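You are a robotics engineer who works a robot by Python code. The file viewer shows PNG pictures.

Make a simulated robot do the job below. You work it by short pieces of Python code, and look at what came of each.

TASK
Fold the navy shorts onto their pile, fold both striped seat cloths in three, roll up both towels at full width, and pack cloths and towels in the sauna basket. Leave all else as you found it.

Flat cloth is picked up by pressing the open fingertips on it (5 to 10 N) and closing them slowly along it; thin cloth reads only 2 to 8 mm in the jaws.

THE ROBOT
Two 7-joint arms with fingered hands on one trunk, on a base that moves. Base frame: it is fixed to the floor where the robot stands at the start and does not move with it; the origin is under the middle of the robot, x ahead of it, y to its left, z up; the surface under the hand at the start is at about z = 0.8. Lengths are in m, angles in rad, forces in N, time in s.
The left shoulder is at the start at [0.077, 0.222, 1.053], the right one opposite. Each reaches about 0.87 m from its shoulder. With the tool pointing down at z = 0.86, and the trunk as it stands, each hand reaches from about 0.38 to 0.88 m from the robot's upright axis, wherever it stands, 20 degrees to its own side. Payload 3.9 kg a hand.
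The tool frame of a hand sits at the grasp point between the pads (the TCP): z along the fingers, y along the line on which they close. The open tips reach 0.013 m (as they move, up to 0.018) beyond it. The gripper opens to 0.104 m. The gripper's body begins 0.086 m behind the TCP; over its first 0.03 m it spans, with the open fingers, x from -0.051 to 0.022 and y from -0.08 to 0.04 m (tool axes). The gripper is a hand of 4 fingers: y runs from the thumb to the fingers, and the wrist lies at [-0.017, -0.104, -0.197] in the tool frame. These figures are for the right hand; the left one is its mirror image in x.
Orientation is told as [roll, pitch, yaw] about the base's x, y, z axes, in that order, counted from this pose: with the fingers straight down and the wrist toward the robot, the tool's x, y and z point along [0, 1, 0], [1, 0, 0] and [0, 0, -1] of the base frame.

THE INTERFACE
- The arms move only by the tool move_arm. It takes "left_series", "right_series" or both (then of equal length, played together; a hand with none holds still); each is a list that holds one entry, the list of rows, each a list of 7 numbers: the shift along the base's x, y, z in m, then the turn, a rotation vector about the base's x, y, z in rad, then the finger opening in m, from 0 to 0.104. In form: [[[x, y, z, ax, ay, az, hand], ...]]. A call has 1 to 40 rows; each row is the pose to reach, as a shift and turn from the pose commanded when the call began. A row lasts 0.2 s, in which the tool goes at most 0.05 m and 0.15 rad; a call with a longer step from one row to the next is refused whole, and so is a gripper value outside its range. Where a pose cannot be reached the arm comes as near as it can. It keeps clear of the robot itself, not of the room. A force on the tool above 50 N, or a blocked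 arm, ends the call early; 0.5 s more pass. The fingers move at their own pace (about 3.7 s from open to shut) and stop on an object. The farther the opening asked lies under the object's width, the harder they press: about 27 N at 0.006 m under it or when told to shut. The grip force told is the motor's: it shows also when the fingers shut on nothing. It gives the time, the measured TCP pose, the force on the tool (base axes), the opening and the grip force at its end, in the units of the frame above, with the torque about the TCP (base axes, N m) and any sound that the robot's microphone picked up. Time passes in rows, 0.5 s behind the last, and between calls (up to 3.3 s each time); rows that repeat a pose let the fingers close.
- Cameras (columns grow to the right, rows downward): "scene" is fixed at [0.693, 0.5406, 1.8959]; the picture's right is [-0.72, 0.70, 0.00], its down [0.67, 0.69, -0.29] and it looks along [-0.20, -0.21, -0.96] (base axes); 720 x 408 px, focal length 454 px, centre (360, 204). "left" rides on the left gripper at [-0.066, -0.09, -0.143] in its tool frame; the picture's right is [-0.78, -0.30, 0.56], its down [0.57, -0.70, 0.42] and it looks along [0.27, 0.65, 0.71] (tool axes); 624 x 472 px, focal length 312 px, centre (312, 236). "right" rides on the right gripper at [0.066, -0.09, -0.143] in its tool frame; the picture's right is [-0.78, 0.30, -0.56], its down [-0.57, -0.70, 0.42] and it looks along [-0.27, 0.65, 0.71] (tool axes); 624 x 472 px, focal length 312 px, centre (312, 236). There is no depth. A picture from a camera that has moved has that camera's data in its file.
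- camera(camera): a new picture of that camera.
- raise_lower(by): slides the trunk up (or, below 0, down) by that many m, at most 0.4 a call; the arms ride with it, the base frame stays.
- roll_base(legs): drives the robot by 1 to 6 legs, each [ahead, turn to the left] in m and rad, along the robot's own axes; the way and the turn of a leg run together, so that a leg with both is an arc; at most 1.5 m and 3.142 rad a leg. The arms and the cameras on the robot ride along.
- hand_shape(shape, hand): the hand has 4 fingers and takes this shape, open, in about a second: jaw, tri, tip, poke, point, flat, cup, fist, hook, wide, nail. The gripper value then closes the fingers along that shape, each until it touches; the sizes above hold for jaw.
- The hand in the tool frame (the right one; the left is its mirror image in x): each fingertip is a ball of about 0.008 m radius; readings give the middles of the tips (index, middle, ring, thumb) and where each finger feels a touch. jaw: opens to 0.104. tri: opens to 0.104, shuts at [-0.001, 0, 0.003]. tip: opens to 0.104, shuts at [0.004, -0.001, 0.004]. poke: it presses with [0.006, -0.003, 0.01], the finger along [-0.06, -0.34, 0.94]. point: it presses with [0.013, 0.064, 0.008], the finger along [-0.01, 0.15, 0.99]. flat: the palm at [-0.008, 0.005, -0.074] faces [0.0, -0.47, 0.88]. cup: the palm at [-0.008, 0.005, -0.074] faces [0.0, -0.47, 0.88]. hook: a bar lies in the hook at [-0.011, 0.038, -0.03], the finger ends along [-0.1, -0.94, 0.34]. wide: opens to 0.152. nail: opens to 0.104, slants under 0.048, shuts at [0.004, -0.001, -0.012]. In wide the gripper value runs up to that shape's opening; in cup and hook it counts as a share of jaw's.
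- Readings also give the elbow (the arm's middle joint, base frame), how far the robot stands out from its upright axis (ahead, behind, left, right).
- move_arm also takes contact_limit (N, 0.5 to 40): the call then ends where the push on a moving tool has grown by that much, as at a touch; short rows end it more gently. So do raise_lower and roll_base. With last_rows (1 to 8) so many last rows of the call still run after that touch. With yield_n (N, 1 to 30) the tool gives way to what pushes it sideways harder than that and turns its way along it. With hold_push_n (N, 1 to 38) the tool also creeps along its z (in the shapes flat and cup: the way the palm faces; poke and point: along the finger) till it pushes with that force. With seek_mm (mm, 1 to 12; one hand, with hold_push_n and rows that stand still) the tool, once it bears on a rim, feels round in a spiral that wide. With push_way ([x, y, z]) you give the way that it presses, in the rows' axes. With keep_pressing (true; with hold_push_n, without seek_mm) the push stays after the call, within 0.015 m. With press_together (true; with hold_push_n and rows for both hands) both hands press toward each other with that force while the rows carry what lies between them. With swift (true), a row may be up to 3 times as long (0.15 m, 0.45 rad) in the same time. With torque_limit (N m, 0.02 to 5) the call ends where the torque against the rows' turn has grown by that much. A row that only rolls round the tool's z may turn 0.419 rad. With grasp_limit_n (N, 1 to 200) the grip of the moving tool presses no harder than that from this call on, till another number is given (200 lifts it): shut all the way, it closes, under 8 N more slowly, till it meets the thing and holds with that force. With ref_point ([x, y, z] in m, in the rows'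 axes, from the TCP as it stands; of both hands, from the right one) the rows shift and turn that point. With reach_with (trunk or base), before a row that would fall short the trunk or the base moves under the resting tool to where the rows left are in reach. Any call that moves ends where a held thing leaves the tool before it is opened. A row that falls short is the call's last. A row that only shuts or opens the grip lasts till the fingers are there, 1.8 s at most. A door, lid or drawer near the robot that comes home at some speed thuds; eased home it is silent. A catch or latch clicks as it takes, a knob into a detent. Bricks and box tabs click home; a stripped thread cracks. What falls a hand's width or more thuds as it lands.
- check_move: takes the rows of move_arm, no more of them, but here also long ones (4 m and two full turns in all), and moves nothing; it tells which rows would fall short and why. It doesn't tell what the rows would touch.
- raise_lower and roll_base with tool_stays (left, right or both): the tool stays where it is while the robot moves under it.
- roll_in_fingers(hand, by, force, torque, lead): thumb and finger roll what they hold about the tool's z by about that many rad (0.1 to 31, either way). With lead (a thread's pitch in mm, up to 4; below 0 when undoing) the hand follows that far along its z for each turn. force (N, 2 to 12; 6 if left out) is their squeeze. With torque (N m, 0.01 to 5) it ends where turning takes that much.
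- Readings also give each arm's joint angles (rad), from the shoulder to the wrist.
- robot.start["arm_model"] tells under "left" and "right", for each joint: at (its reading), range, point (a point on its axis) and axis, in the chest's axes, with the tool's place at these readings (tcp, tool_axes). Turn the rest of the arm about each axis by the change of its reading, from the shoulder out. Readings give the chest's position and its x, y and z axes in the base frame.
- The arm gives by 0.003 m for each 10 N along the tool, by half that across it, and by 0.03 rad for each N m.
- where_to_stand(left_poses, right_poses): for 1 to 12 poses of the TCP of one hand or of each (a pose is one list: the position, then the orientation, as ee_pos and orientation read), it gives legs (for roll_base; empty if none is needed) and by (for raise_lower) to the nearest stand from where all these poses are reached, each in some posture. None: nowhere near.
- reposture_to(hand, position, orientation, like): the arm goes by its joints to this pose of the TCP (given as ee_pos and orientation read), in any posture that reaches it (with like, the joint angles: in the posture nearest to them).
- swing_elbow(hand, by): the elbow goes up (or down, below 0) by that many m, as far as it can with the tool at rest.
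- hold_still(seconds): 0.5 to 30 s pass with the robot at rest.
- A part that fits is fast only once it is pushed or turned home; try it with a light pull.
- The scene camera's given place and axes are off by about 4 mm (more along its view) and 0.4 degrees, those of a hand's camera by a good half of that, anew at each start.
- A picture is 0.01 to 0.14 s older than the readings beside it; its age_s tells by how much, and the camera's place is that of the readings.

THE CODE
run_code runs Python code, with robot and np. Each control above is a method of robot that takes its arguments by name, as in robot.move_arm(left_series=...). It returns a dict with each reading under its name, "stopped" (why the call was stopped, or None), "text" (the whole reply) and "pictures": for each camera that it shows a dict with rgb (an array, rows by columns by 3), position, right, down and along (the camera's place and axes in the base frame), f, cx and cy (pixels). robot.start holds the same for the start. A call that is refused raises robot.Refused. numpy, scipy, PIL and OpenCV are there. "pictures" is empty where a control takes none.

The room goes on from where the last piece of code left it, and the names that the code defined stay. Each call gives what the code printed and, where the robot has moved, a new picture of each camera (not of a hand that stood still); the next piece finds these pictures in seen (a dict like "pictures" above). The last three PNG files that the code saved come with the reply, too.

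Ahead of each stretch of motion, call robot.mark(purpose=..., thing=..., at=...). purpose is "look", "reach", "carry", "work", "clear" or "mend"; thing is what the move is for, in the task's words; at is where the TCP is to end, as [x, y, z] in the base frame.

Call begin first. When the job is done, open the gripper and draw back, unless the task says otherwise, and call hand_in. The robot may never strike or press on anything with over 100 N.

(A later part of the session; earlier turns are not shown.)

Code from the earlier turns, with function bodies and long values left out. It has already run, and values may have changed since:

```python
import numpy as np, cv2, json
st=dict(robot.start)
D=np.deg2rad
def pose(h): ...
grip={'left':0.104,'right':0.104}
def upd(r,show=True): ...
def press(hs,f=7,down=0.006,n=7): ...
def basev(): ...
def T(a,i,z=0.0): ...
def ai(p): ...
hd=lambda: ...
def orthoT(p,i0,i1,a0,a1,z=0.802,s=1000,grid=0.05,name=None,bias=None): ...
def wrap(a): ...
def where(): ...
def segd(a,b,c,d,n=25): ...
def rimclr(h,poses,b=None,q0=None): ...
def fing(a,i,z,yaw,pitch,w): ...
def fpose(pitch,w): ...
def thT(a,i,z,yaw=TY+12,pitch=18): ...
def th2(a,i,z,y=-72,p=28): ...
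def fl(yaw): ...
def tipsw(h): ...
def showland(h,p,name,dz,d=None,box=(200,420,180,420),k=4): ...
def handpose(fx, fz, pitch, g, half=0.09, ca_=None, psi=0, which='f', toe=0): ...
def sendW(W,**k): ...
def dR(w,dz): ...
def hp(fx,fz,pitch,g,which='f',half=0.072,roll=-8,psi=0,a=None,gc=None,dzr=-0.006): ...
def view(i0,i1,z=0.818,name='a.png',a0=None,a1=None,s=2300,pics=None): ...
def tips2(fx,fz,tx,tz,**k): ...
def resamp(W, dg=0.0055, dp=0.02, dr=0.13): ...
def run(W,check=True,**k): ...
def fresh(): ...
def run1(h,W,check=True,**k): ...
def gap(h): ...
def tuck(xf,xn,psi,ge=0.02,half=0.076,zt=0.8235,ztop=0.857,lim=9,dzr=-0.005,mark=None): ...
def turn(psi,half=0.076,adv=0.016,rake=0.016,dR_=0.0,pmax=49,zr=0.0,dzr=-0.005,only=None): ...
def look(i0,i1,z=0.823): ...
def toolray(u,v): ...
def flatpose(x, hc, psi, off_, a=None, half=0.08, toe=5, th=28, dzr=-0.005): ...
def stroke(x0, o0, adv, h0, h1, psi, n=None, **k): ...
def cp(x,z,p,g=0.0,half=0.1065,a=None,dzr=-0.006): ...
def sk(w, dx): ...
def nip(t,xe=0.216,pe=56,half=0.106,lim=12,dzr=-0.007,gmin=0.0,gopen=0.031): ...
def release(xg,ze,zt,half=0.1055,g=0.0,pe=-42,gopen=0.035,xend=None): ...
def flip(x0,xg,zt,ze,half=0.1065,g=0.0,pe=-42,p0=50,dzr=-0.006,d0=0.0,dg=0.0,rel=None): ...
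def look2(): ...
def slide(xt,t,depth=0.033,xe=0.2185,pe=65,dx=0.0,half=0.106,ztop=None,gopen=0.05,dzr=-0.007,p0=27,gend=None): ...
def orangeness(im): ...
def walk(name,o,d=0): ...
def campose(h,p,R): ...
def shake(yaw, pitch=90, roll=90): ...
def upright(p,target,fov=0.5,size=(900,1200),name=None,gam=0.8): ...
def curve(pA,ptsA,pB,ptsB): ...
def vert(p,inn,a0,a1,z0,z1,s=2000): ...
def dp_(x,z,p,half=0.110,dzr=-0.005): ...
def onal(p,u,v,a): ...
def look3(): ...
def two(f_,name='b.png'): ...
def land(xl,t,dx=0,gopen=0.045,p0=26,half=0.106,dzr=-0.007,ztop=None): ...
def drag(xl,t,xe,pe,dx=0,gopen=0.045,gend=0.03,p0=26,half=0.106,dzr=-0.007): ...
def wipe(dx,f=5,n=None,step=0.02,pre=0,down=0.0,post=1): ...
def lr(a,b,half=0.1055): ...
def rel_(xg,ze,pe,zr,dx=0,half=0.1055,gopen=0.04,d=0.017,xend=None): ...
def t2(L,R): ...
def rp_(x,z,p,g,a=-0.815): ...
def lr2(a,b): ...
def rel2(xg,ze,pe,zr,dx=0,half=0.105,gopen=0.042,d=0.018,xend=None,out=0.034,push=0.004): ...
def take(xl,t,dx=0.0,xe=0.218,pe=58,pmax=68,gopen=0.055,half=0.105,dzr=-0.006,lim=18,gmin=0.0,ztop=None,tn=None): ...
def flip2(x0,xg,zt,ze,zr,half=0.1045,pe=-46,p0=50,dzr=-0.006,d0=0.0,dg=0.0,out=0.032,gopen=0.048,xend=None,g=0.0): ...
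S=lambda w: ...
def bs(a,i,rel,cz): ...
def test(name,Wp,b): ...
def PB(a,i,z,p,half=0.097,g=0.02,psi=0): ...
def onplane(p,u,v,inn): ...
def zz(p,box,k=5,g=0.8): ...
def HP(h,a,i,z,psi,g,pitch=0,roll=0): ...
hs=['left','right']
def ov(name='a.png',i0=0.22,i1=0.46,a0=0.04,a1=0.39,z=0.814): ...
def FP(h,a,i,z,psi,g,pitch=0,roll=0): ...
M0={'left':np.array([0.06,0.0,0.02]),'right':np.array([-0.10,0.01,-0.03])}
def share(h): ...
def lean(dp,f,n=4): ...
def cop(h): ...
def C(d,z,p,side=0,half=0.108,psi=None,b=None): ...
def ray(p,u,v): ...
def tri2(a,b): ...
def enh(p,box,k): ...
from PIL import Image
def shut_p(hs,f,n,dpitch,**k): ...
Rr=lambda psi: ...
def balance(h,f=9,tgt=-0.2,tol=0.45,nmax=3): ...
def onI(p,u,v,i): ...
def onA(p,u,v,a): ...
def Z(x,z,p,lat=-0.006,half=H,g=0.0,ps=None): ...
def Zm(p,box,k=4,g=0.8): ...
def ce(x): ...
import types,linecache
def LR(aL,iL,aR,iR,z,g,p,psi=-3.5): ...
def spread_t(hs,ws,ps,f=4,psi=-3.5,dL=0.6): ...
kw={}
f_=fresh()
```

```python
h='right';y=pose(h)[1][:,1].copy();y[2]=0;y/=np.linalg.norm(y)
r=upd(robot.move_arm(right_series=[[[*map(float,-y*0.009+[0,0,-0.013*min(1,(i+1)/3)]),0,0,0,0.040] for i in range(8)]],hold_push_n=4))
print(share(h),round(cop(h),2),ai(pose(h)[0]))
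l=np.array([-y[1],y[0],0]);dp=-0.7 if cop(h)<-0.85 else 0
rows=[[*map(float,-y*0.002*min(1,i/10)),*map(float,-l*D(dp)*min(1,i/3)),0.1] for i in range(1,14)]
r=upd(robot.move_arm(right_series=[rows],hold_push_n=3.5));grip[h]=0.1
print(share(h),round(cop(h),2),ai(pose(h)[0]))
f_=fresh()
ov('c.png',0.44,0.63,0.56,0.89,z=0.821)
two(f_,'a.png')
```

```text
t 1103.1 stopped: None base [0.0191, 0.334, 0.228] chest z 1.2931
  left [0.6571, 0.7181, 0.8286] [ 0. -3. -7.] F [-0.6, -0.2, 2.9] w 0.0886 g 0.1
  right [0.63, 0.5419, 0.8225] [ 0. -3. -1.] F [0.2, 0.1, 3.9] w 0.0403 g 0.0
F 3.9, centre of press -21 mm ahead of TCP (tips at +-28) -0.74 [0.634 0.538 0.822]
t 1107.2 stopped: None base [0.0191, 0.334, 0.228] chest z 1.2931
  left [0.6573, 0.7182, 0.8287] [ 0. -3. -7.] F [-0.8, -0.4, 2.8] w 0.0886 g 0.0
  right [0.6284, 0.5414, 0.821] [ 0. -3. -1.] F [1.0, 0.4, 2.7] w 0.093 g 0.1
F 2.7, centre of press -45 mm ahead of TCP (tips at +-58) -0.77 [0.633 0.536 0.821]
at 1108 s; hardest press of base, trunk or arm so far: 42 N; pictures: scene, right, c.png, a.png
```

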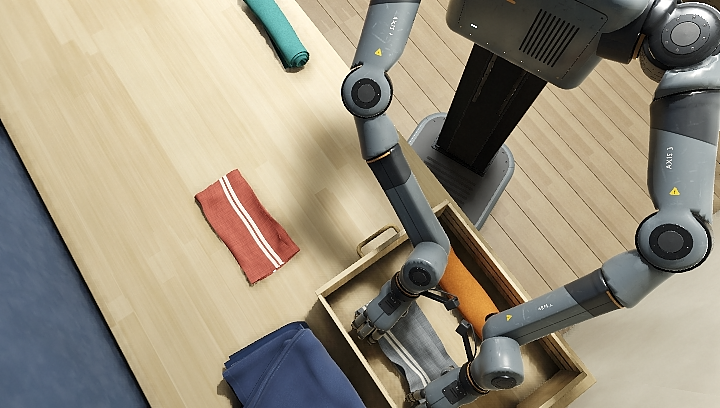

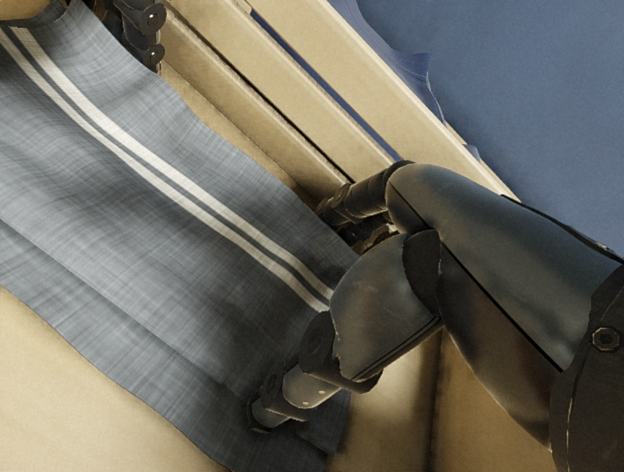

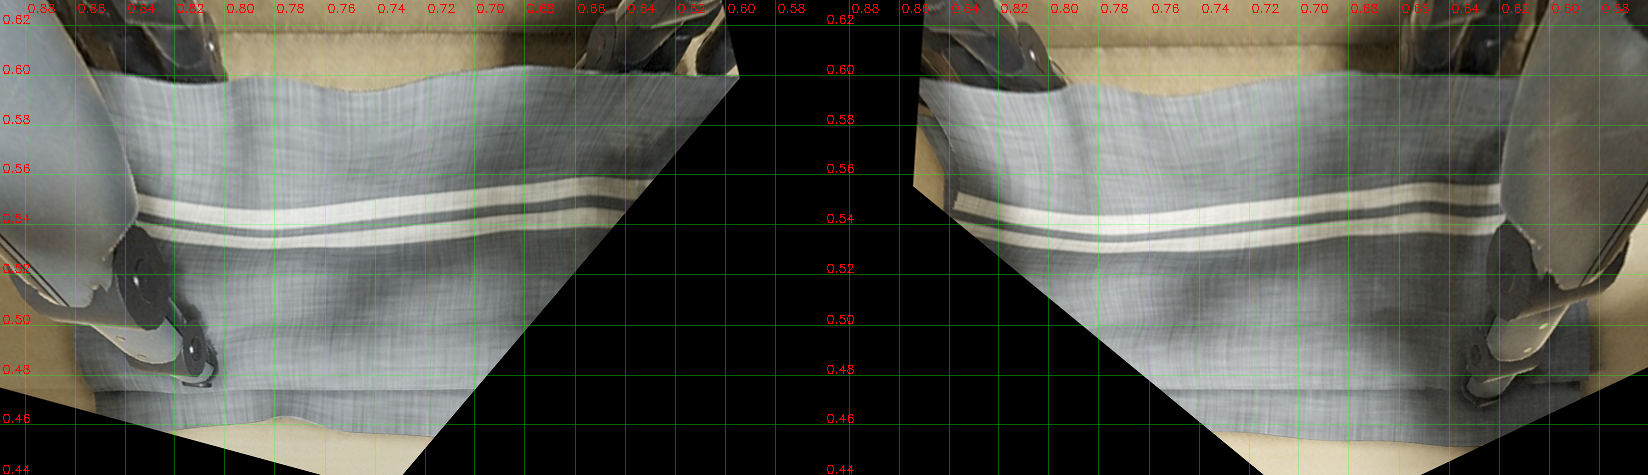

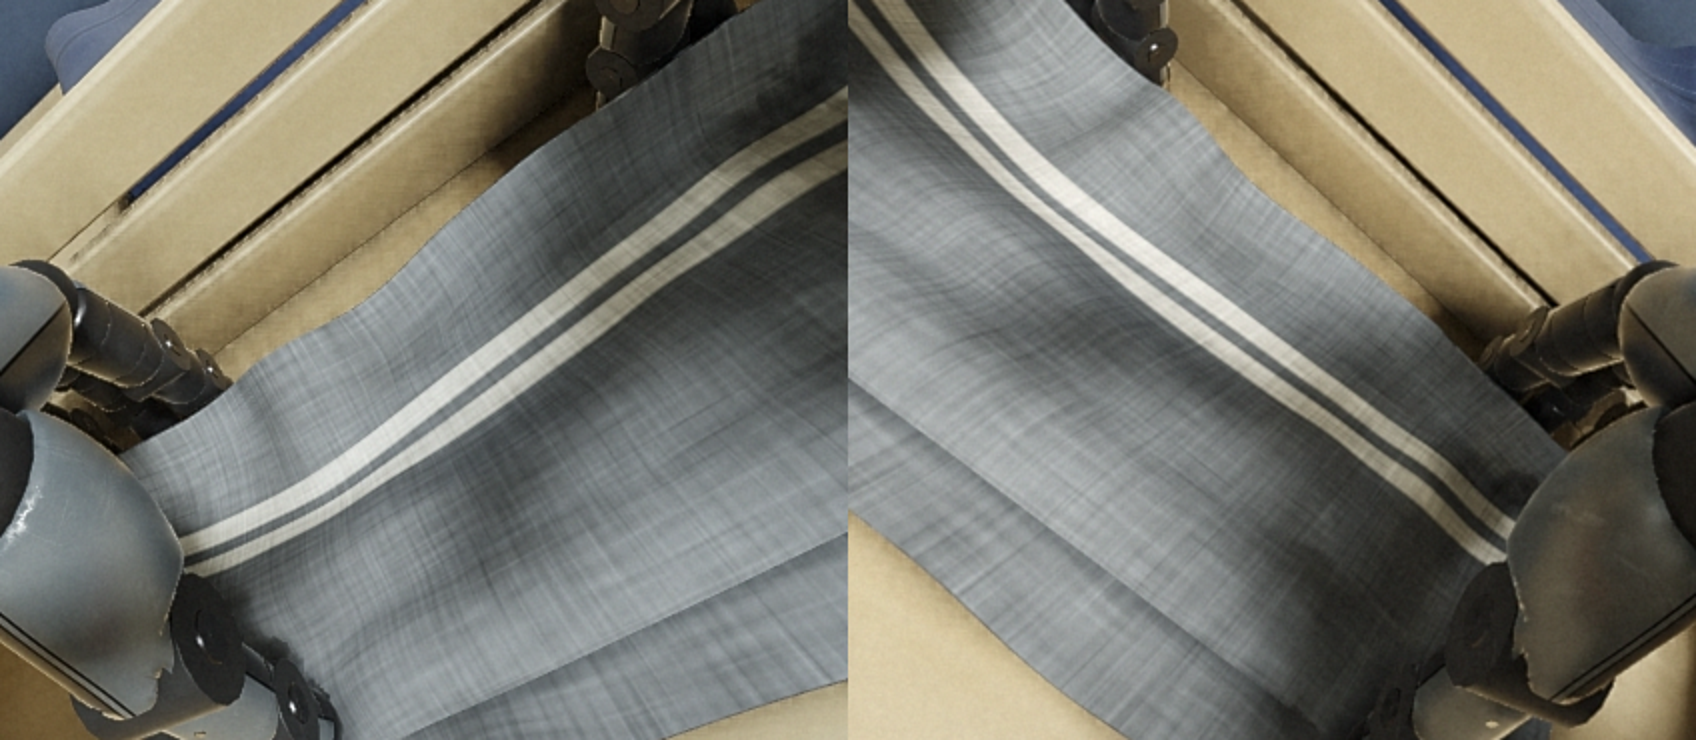

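```python
robot.mark(purpose='clear',thing='grey striped seat cloth',at=[float(x) for x in T(0.72,0.50,1.0)])
def LR2(aL,iL,aR,iR,z,g,p,pL,pR): return (HP('left',aL,iL,z,pL,g,p),HP('right',aR,iR,z,pR,g,p))
run([LR2(0.812,0.538,0.633,0.536,0.835,0.104,3,2,8)],dp=0.003,dg=0.008)
W=[LR2(0.812,0.540,0.633,0.537,0.865,0.104,3,2,7),LR2(0.812,0.52,0.63,0.52,0.93,0.09,3,2,5),LR2(0.80,0.49,0.59,0.50,1.0,0.07,3,4,6)]
run(W,dp=0.02,dg=0.01)
f_=fresh()
im=orthoT(f_['scene'],0.37,0.67,0.52,0.92,z=0.825,s=2500,grid=0.02)
Image.fromarray(((im/255.)**0.65*255).astype(np.uint8)).save('b.png')
ov('c.png',0.42,0.63,0.56,0.89,z=0.821)
two(f_,'a.png')
```

```text
t 1109.4 stopped: None base [0.0191, 0.334, 0.228] chest z 1.2934
  left [0.6591, 0.7182, 0.8335] [ 0. -3. -7.] F [-0.2, -0.5, 0.1] w 0.1008 g 0.1
  right [0.6285, 0.542, 0.827] [ 0. -3. -1.] F [0.7, 0.4, -0.8] w 0.0964 g 0.0
t 1112.7 stopped: None base [0.0191, 0.334, 0.228] chest z 1.2923
  left [0.6091, 0.7139, 1.0] [ 0. -3. -5.] F [-0.1, -0.5, 0.1] w 0.0706 g 0.0
  right [0.5853, 0.5047, 0.9941] [-0. -3. -3.] F [0.3, -0.1, -0.7] w 0.0714 g 0.1
at 1113 s; hardest press of base, trunk or arm so far: 42 N; pictures: scene, right, left, b.png, c.png, a.png
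```

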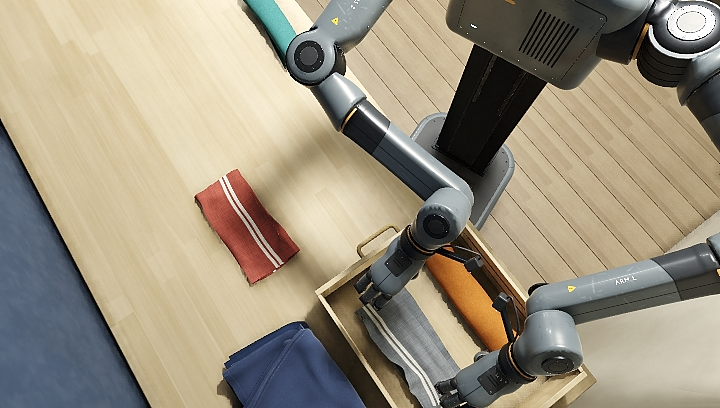

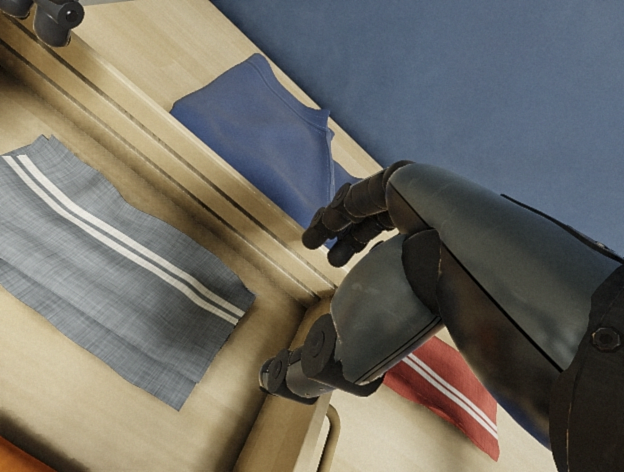

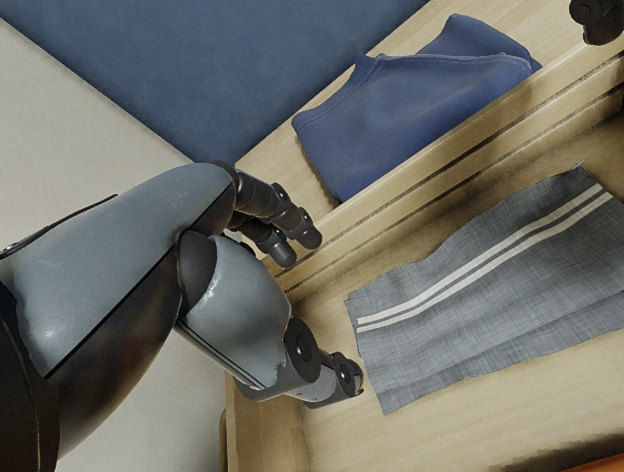

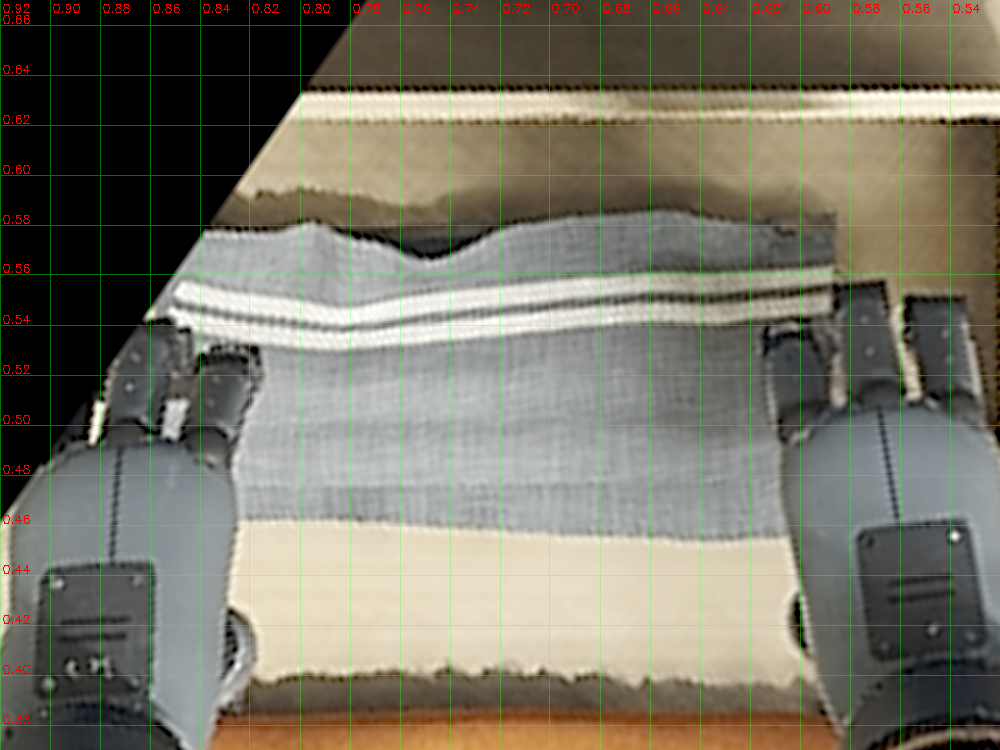

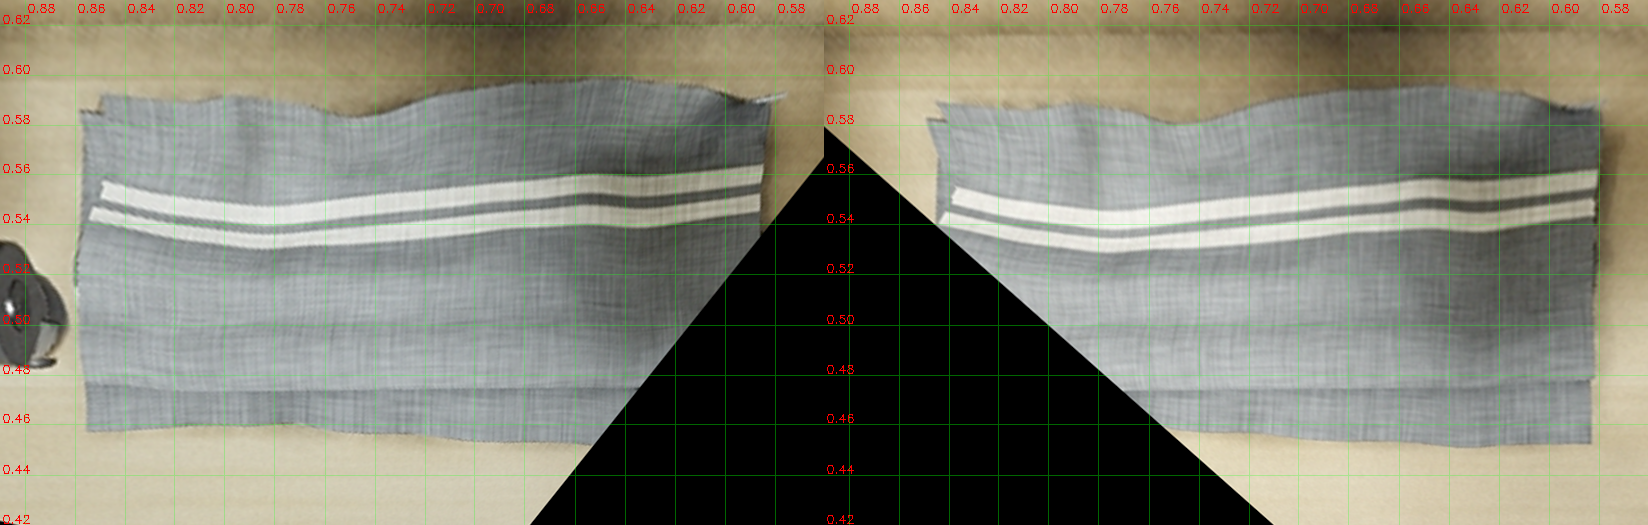

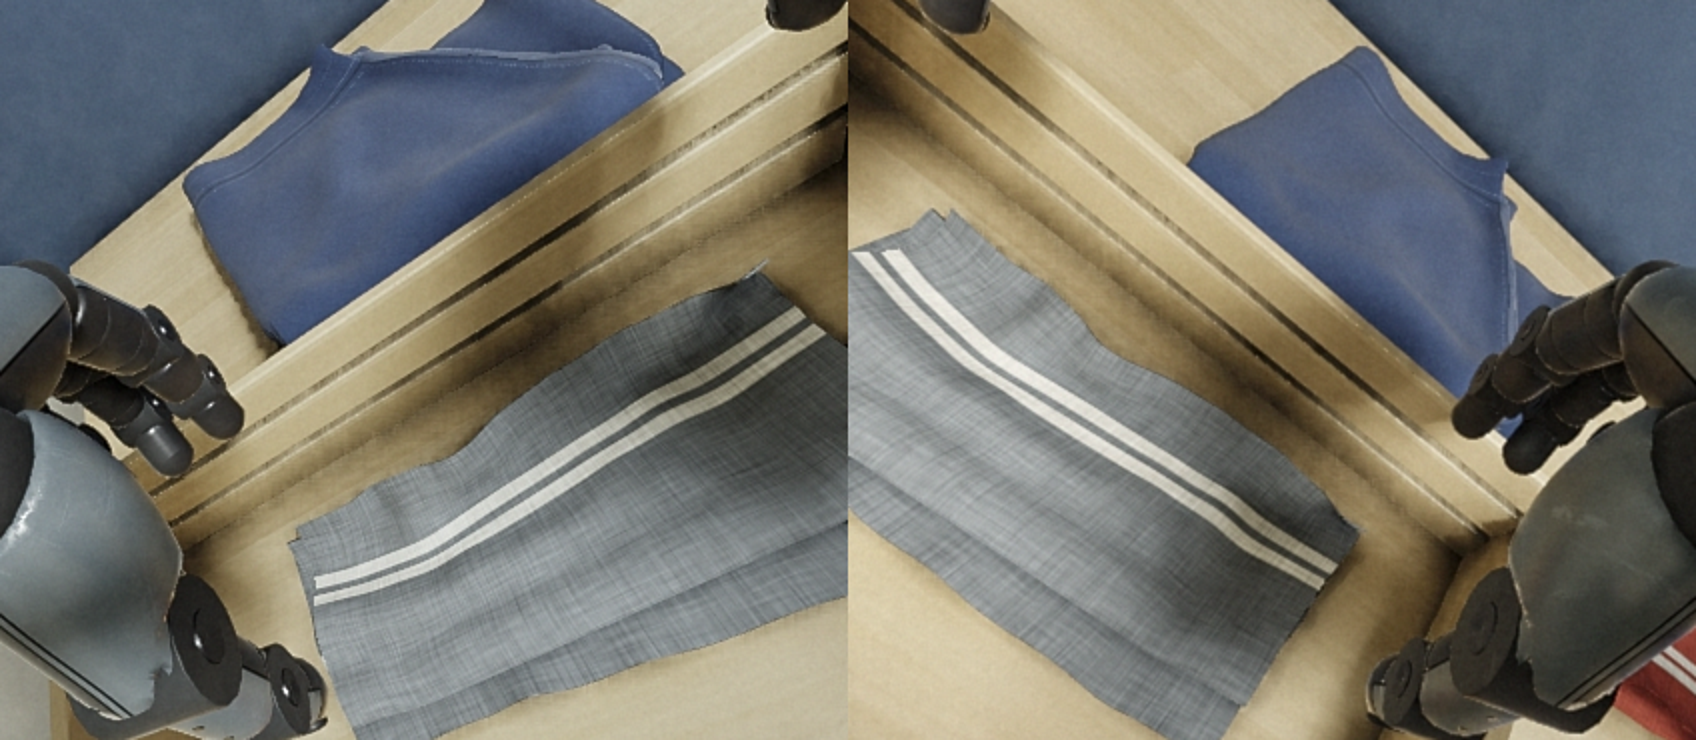

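```python
ks=[k for k in linecache.cache.keys() if k.startswith('code')]
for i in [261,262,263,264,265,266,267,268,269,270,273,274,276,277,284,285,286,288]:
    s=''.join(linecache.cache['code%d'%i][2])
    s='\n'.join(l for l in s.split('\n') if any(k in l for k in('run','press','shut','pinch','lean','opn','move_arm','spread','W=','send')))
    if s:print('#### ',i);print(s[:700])
im=orthoT(f_['scene'],0.55,0.80,0.06,0.44,z=0.812,s=3000,grid=0.02)
Image.fromarray(im).save('b.png')
where()
```

```text
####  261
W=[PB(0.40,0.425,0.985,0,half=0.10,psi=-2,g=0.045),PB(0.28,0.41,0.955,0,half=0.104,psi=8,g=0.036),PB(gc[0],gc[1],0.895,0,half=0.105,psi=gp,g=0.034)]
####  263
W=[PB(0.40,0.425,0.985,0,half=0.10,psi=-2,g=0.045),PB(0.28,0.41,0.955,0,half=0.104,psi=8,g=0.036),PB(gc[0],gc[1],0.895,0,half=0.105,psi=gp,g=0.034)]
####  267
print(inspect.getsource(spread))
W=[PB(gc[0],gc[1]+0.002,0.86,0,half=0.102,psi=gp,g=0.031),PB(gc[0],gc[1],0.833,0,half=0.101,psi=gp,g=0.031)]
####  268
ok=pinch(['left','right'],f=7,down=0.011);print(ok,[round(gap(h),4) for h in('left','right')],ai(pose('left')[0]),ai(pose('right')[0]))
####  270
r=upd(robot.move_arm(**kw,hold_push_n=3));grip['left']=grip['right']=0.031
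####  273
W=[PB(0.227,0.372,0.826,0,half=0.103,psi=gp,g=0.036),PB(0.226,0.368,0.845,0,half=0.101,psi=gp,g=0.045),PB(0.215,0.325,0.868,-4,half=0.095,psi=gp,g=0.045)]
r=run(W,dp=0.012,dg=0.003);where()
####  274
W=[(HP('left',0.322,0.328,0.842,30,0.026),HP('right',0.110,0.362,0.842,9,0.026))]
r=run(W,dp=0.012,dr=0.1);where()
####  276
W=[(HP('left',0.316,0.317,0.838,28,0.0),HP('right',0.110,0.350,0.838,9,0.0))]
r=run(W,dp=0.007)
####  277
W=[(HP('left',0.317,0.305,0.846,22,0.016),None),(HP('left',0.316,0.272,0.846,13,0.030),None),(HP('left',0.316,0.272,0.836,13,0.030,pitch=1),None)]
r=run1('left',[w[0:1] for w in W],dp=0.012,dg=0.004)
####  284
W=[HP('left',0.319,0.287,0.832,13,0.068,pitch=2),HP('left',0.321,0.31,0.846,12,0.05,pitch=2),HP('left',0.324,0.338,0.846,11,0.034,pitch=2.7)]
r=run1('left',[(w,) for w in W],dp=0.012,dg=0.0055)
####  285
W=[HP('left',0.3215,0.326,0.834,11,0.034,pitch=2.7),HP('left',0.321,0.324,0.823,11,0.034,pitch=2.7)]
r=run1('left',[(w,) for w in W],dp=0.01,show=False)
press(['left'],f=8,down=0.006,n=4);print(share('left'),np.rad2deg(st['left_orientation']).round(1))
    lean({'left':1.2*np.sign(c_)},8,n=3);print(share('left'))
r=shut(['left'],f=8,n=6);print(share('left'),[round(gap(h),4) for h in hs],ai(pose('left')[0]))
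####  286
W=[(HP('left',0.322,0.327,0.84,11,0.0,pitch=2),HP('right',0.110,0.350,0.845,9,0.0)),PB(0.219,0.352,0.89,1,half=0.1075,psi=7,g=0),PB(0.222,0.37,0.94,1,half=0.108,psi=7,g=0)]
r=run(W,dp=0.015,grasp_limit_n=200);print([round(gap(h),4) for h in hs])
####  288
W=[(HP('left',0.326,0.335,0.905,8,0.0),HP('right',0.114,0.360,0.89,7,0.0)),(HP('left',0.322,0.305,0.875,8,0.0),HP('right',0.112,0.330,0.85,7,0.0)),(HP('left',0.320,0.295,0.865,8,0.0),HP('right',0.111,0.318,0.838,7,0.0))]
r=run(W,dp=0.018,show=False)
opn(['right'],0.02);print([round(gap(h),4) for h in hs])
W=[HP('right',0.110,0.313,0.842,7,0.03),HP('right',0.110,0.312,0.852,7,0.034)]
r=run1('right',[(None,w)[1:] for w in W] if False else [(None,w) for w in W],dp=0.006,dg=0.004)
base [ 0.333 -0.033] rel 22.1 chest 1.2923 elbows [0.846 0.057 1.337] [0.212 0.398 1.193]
at 1113 s; hardest press of base, trunk or arm so far: 42 N; pictures: b.png
```

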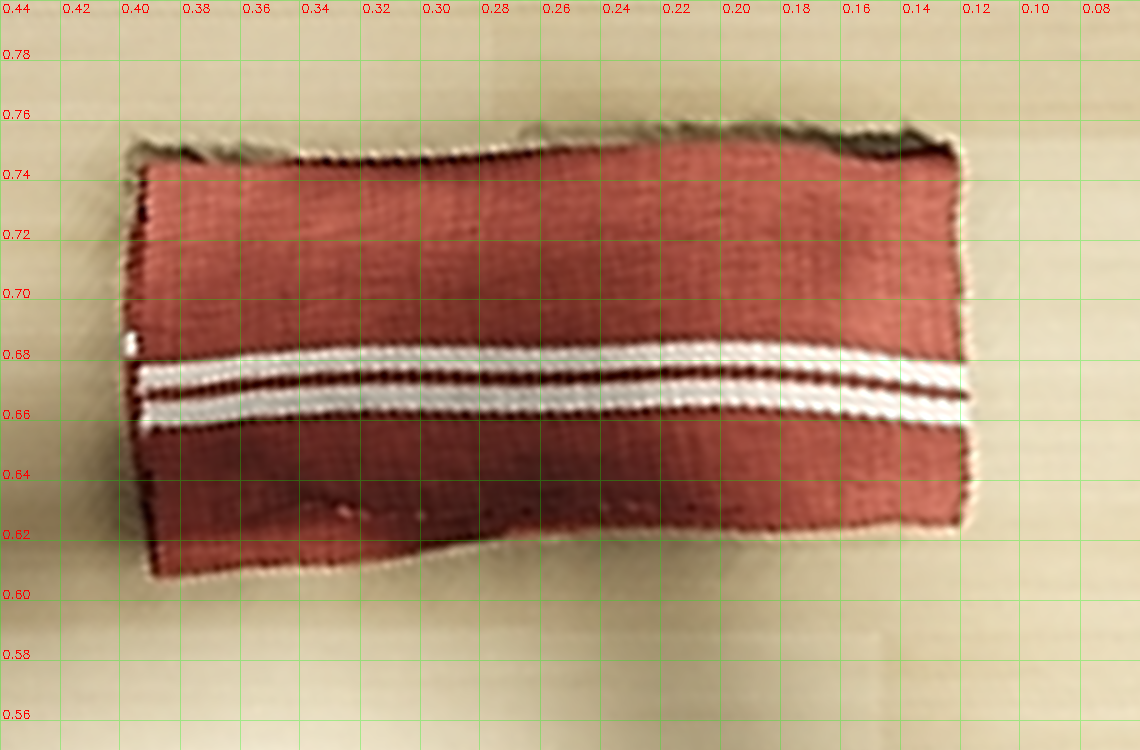

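```python
b=bs(0.333,-0.033,4,1.292)
Wt=[PB(0.255,0.625,0.88,2,0.104,0.03,3),PB(0.255,0.635,0.815,3,0.104,0.04,3),PB(0.30,0.60,1.0,3,0.104,0.0,3),PB(0.45,0.58,1.06,3,0.104,0.0,3)]
test('red',Wt,b)
robot.mark(purpose='reach',thing='red striped seat cloth',at=[float(x) for x in T(0.255,0.635,0.85)])
r=upd(robot.roll_base(legs=[[0.0,float(D(-18))]]));where()
print(ai(pose('left')[0]),ai(pose('right')[0]))
W=[PB(0.38,0.60,0.985,3,0.106,0.05,8),PB(0.27,0.62,0.92,3,0.104,0.034,4),(HP('left',0.358,0.628,0.862,4,0.028,3),HP('right',0.153,0.640,0.862,2,0.026,3))]
test('red',W,basev())
run(W,dp=0.035,dg=0.007)
f_=fresh()
ov('c.png',0.56,0.78,0.09,0.42,z=0.812)
two(f_,'a.png')
```

```text
red
   l e0.000 m0.86 rim0.20 elb[0.62, 0.31, 1.21] d0.55 | e0.000 m0.71 rim0.15 elb[0.59, 0.3, 1.17] d0.59 | e0.000 m0.73 rim0.29 elb[0.7, 0.29, 1.27] d0.47 | e0.000 m0.48 rim0.34 elb[0.8, 0.21, 1.33] d0.42
   r e0.000 m0.94 rim0.41 elb[-0.07, 0.27, 1.2] d0.51 | e0.000 m1.16 rim0.39 elb[-0.04, 0.27, 1.16] d0.55 | e0.000 m0.59 rim0.43 elb[-0.09, 0.27, 1.25] d0.44 | e0.000 m0.63 rim0.38 elb[0.0, 0.33, 1.25] d0.45
t 1114.6 stopped: None base [0.0217, 0.3305, -0.089] chest z 1.2925
  left [0.6977, 0.5135, 1.0001] [  0.  -3. -23.] F [-0.2, -0.6, 0.1] w 0.0706 g 0.0
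  right [0.6108, 0.3212, 0.994] [ -0.  -3. -21.] F [0.6, -0.2, -0.3] w 0.0714 g 0.1
base [ 0.33 -0.03] rel 3.9 chest 1.2925 elbows [0.793 0.211 1.338] [0.085 0.339 1.192]
[0.616 0.609 1.   ] [0.413 0.553 0.994]
red
   l e0.000 m0.63 rim0.26 elb[0.74, 0.26, 1.29] d0.45 | e0.000 m0.88 rim0.23 elb[0.65, 0.31, 1.24] d0.52 | e0.000 m0.82 rim0.19 elb[0.61, 0.31, 1.2] d0.56
   r e0.000 m0.72 rim0.37 elb[-0.04, 0.3, 1.22] d0.47 | e0.000 m0.81 rim0.41 elb[-0.08, 0.27, 1.21] d0.49 | e0.000 m1.02 rim0.40 elb[-0.06, 0.27, 1.18] d0.52
t 1117.7 stopped: None base [0.0217, 0.3305, -0.09] chest z 1.2915
  left [0.677, 0.2577, 0.8614] [-0. -3. -5.] F [-0.4, -0.8, 0.1] w 0.0267 g 0.1
  right [0.6573, 0.0533, 0.8557] [ 0. -3. -7.] F [0.5, 0.4, -0.3] w 0.0262 g 0.1
at 1118 s; hardest press of base, trunk or arm so far: 42 N; pictures: scene, right, left, c.png, a.png
```

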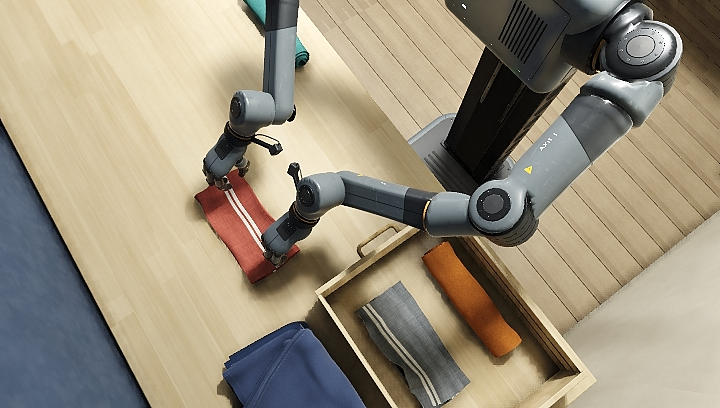

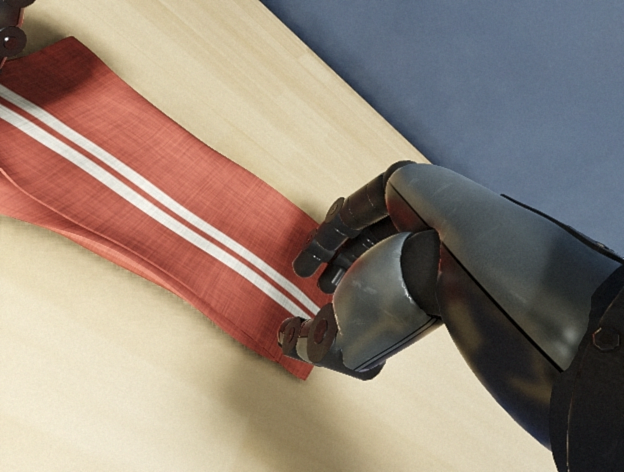

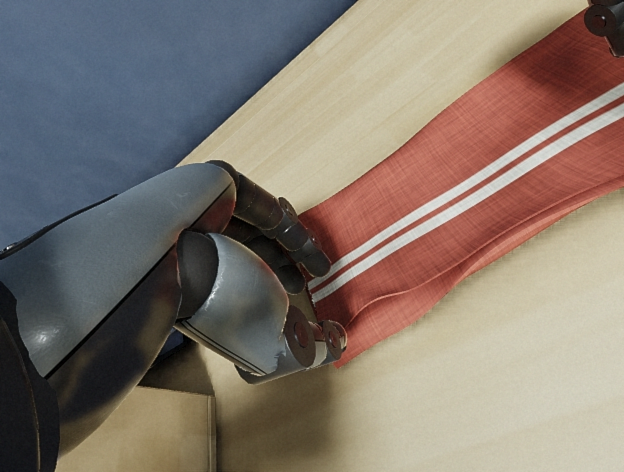

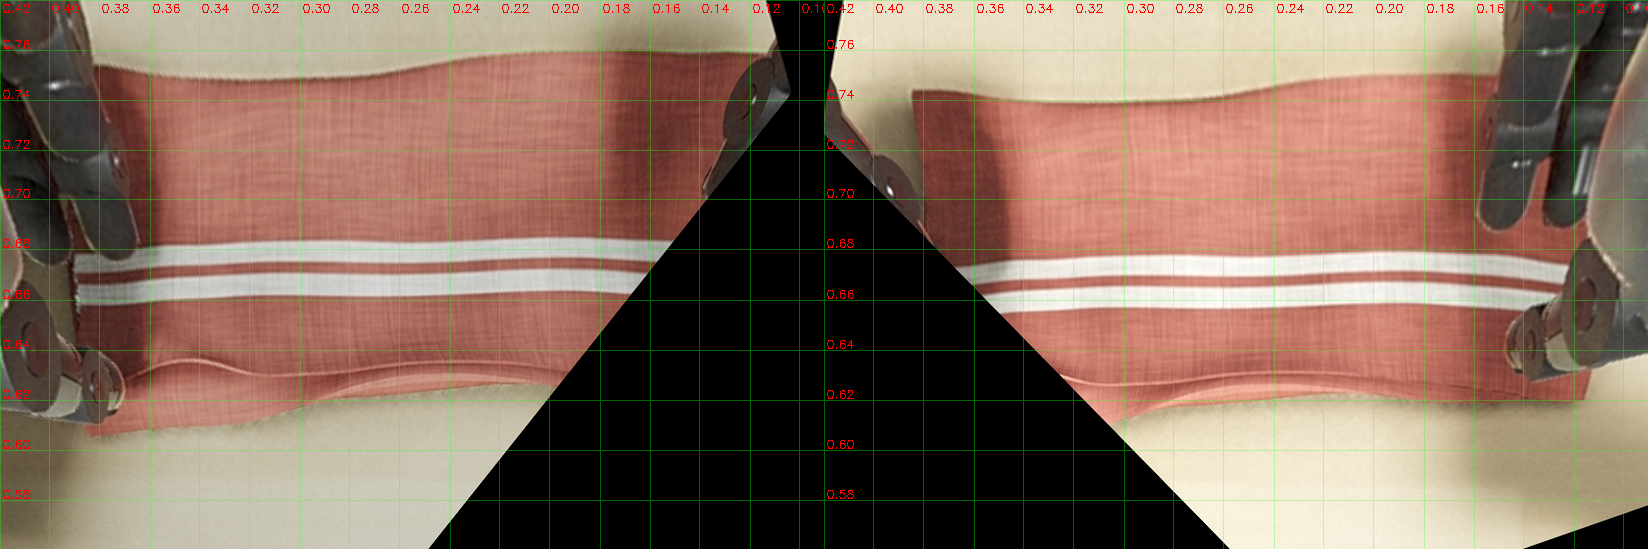

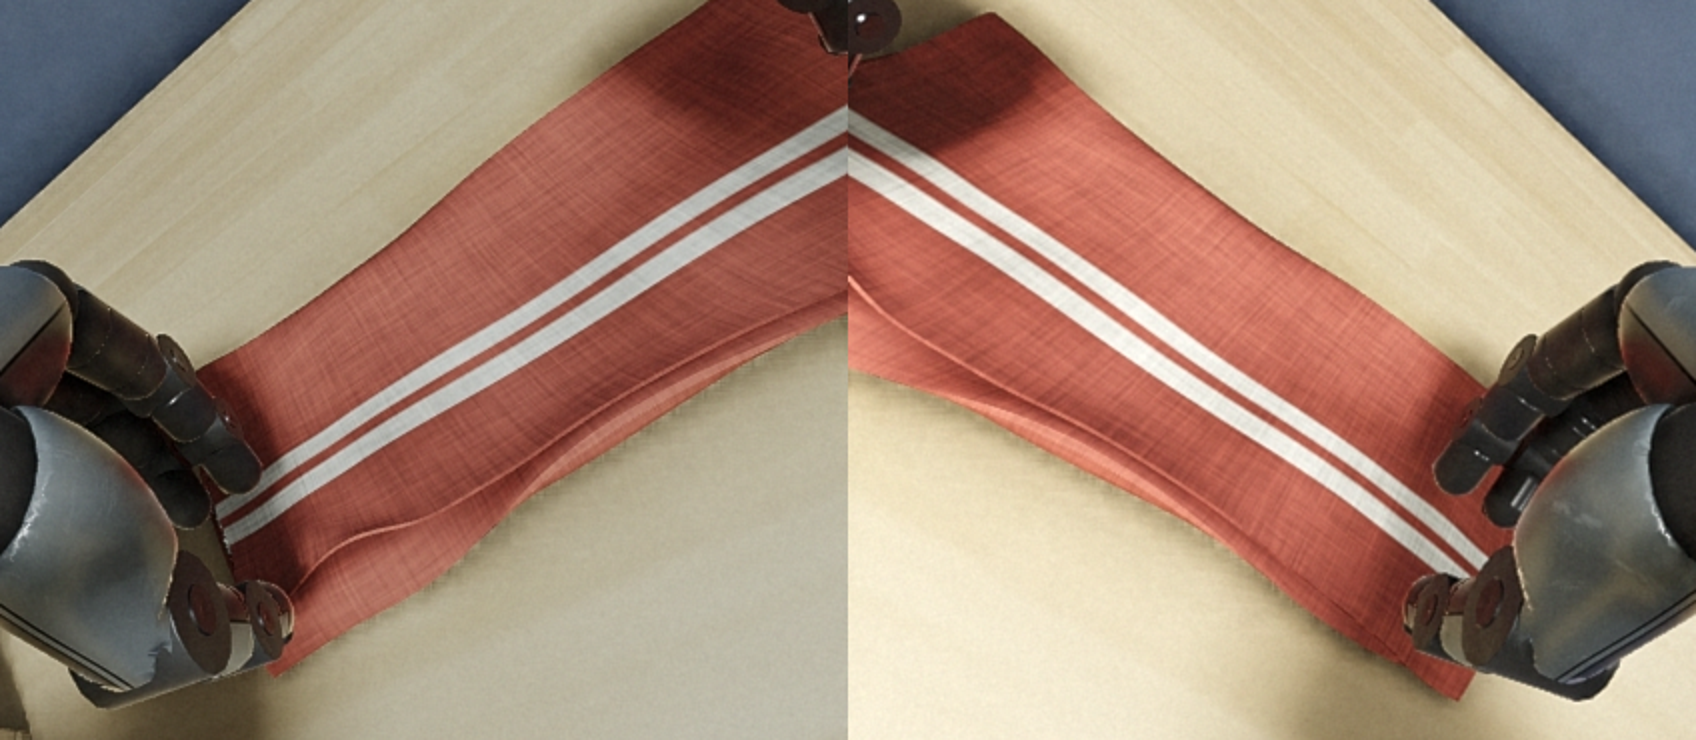

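```python
W=[(HP('left',0.358,0.631,0.831,4,0.044,3),HP('right',0.153,0.638,0.831,1,0.041,2.5))]
run(W,dp=0.009,dg=0.005)
for h in hs:M0[h]=np.array(st[h+'_moment'])
f0=fresh()
showland('left',f0['left'],'a.png',0.807,box=(200,440,190,430),k=4)
showland('right',f0['right'],'b.png',0.801,box=(184,424,190,430),k=4)
print([st[h+'_gripper_width'] for h in hs])
```

```text
t 1119.3 stopped: None base [0.0217, 0.3305, -0.09] chest z 1.2923
  left [0.6789, 0.2551, 0.8314] [-0. -3. -5.] F [-0.3, -0.4, 0.2] w 0.042 g 0.0
  right [0.6539, 0.0507, 0.8248] [ 0. -3. -8.] F [0.6, 0.3, -0.4] w 0.0403 g 0.0
left [0.352 0.662 0.828]
left [0.371 0.66  0.83 ]
left [0.393 0.659 0.832]
left [0.356 0.6   0.827]
right [0.162 0.666 0.822]
right [0.142 0.667 0.822]
right [0.12  0.666 0.826]
right [0.151 0.609 0.82 ]
[0.042, 0.0403]
at 1119 s; hardest press of base, trunk or arm so far: 42 N; pictures: scene, right, left, a.png, b.png
```

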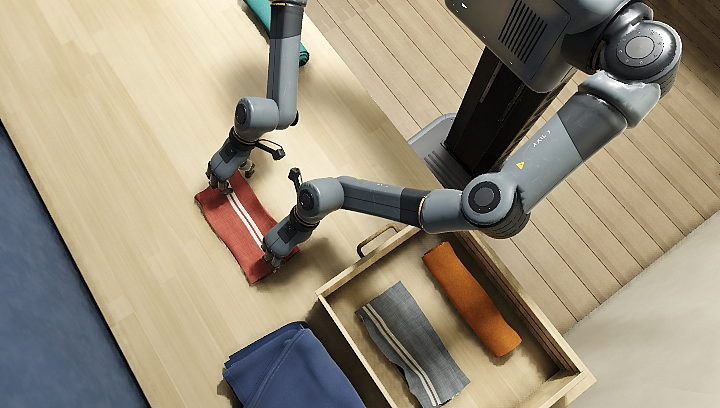

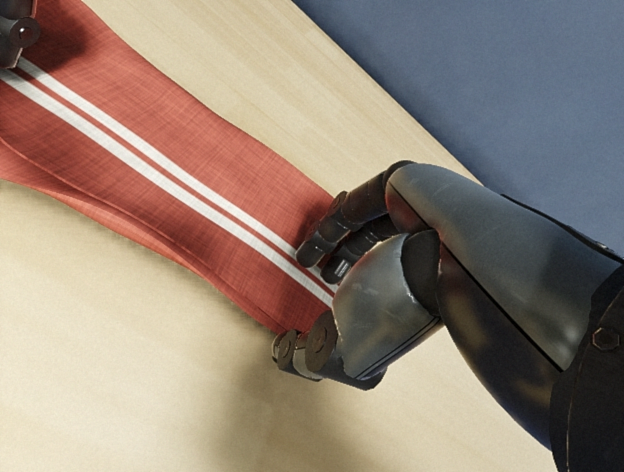

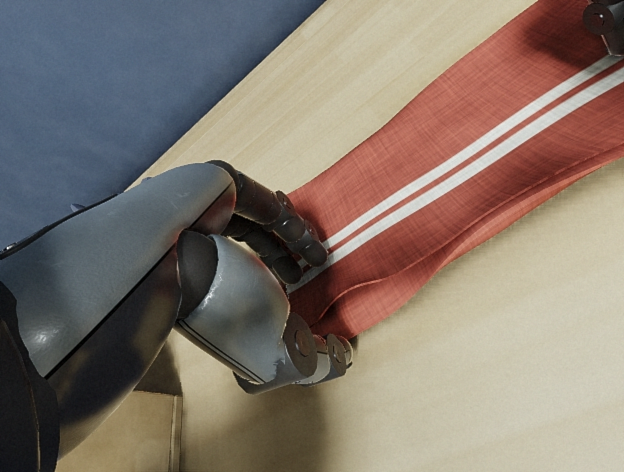

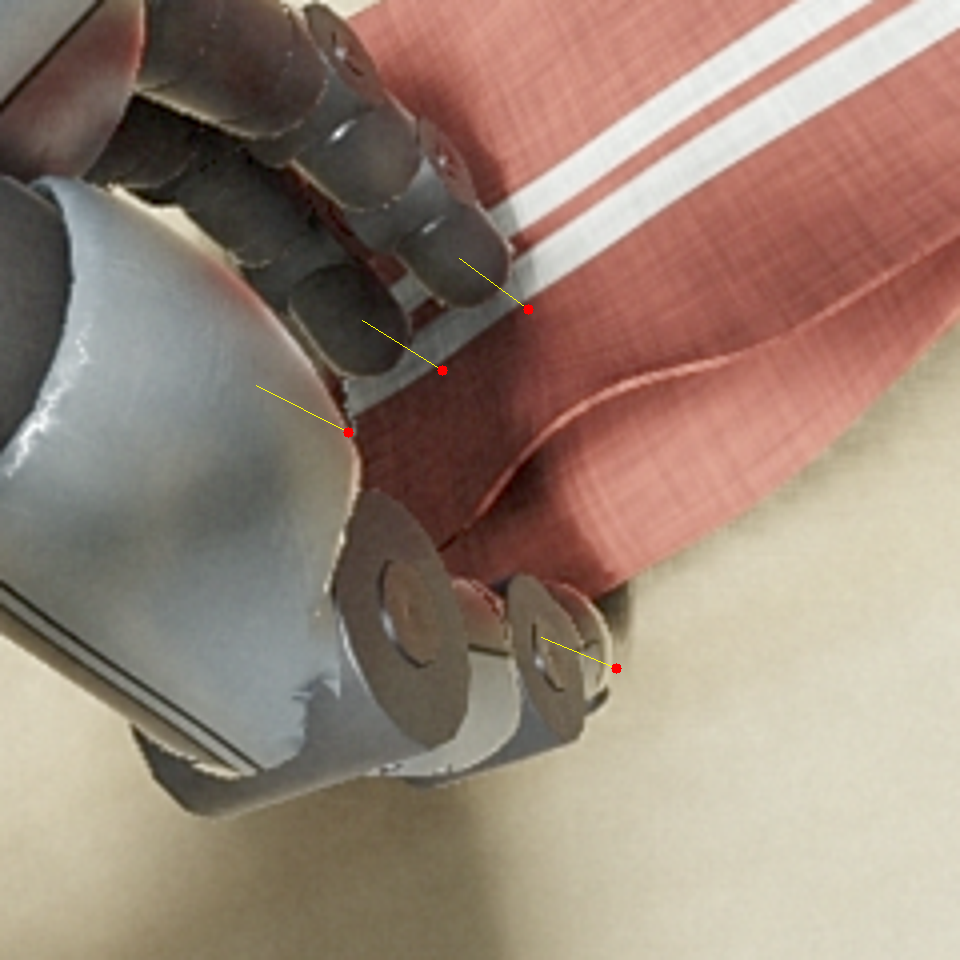

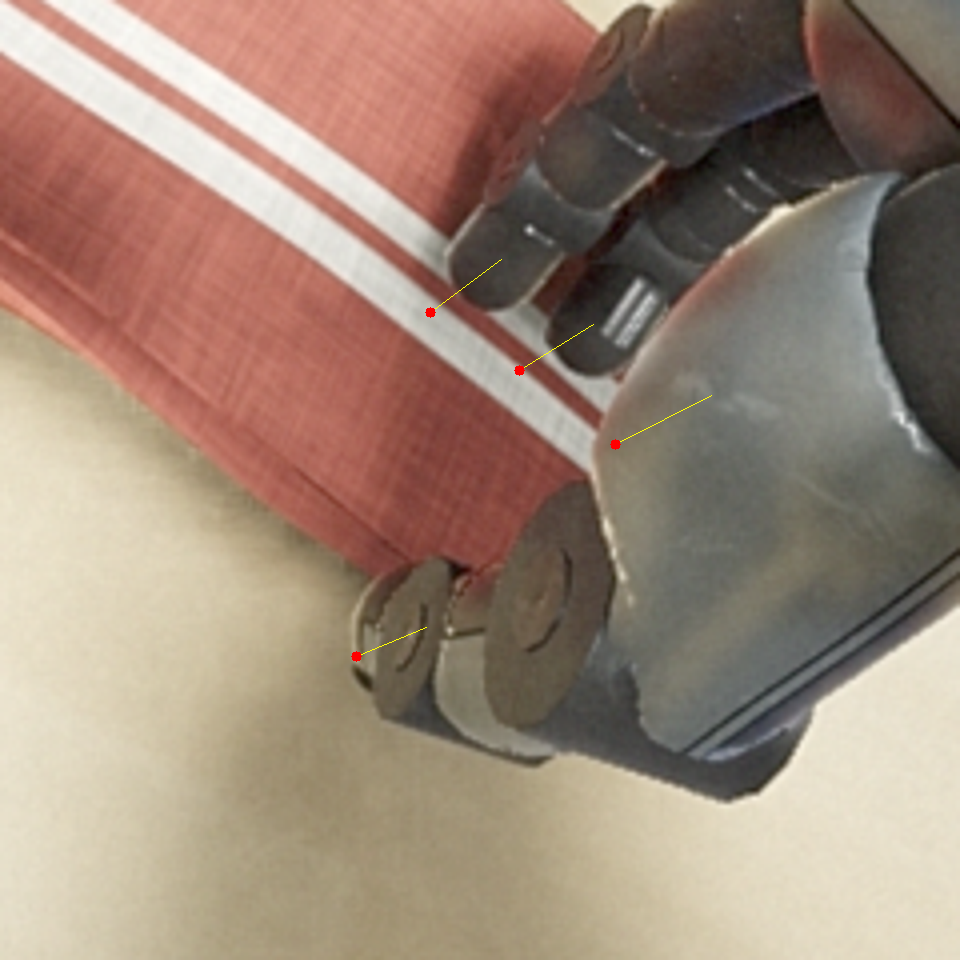

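```python
press(hs,f=8,down=0.011,n=7)
for h in hs:print(h,share(h),round(cop(h),2),ai(pose(h)[0]),np.rad2deg(st[h+'_orientation']).round(1))
for it in range(3):
    d={h:float(np.clip(cop(h)*0.9,-1.2,1.2)) for h in hs if abs(cop(h)+0.1)>0.5}
    if not d:break
    lean({h:d.get(h,0.0) for h in hs},8,n=3)
    for h in hs:print(' lean',d.get(h),h,share(h),round(cop(h),2),np.rad2deg(st[h+'_orientation']).round(1),st[h+'_gripper_width'])
f_=fresh()
two(f_,'a.png')
```

```text
t 1121.0 stopped: None base [0.0217, 0.3305, -0.09] chest z 1.2924
  left [0.6793, 0.2547, 0.8191] [ 0. -3. -5.] F [0.9, 0.6, 9.1] w 0.0439 g 0.1
  right [0.6543, 0.0509, 0.8124] [ 0. -3. -8.] F [0.2, -1.3, 8.7] w 0.0397 g 0.0
left F 9.1, centre of press -14 mm ahead of TCP (tips at +-30) -0.47 [0.358 0.631 0.819] [ 0.  -3.2 -5.2]
right F 8.7, centre of press -32 mm ahead of TCP (tips at +-28) -1.14 [0.152 0.639 0.812] [ 0.  -2.7 -8.1]
 lean None left F 5.6, centre of press -10 mm ahead of TCP (tips at +-30) -0.32 [-0.1 -3.  -5.2] 0.0441
 lean -1.0215153477806456 right F 8.2, centre of press -11 mm ahead of TCP (tips at +-28) -0.37 [ 0.1 -1.8 -7.8] 0.0403
at 1122 s; hardest press of base, trunk or arm so far: 42 N; pictures: scene, right, left, a.png
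```

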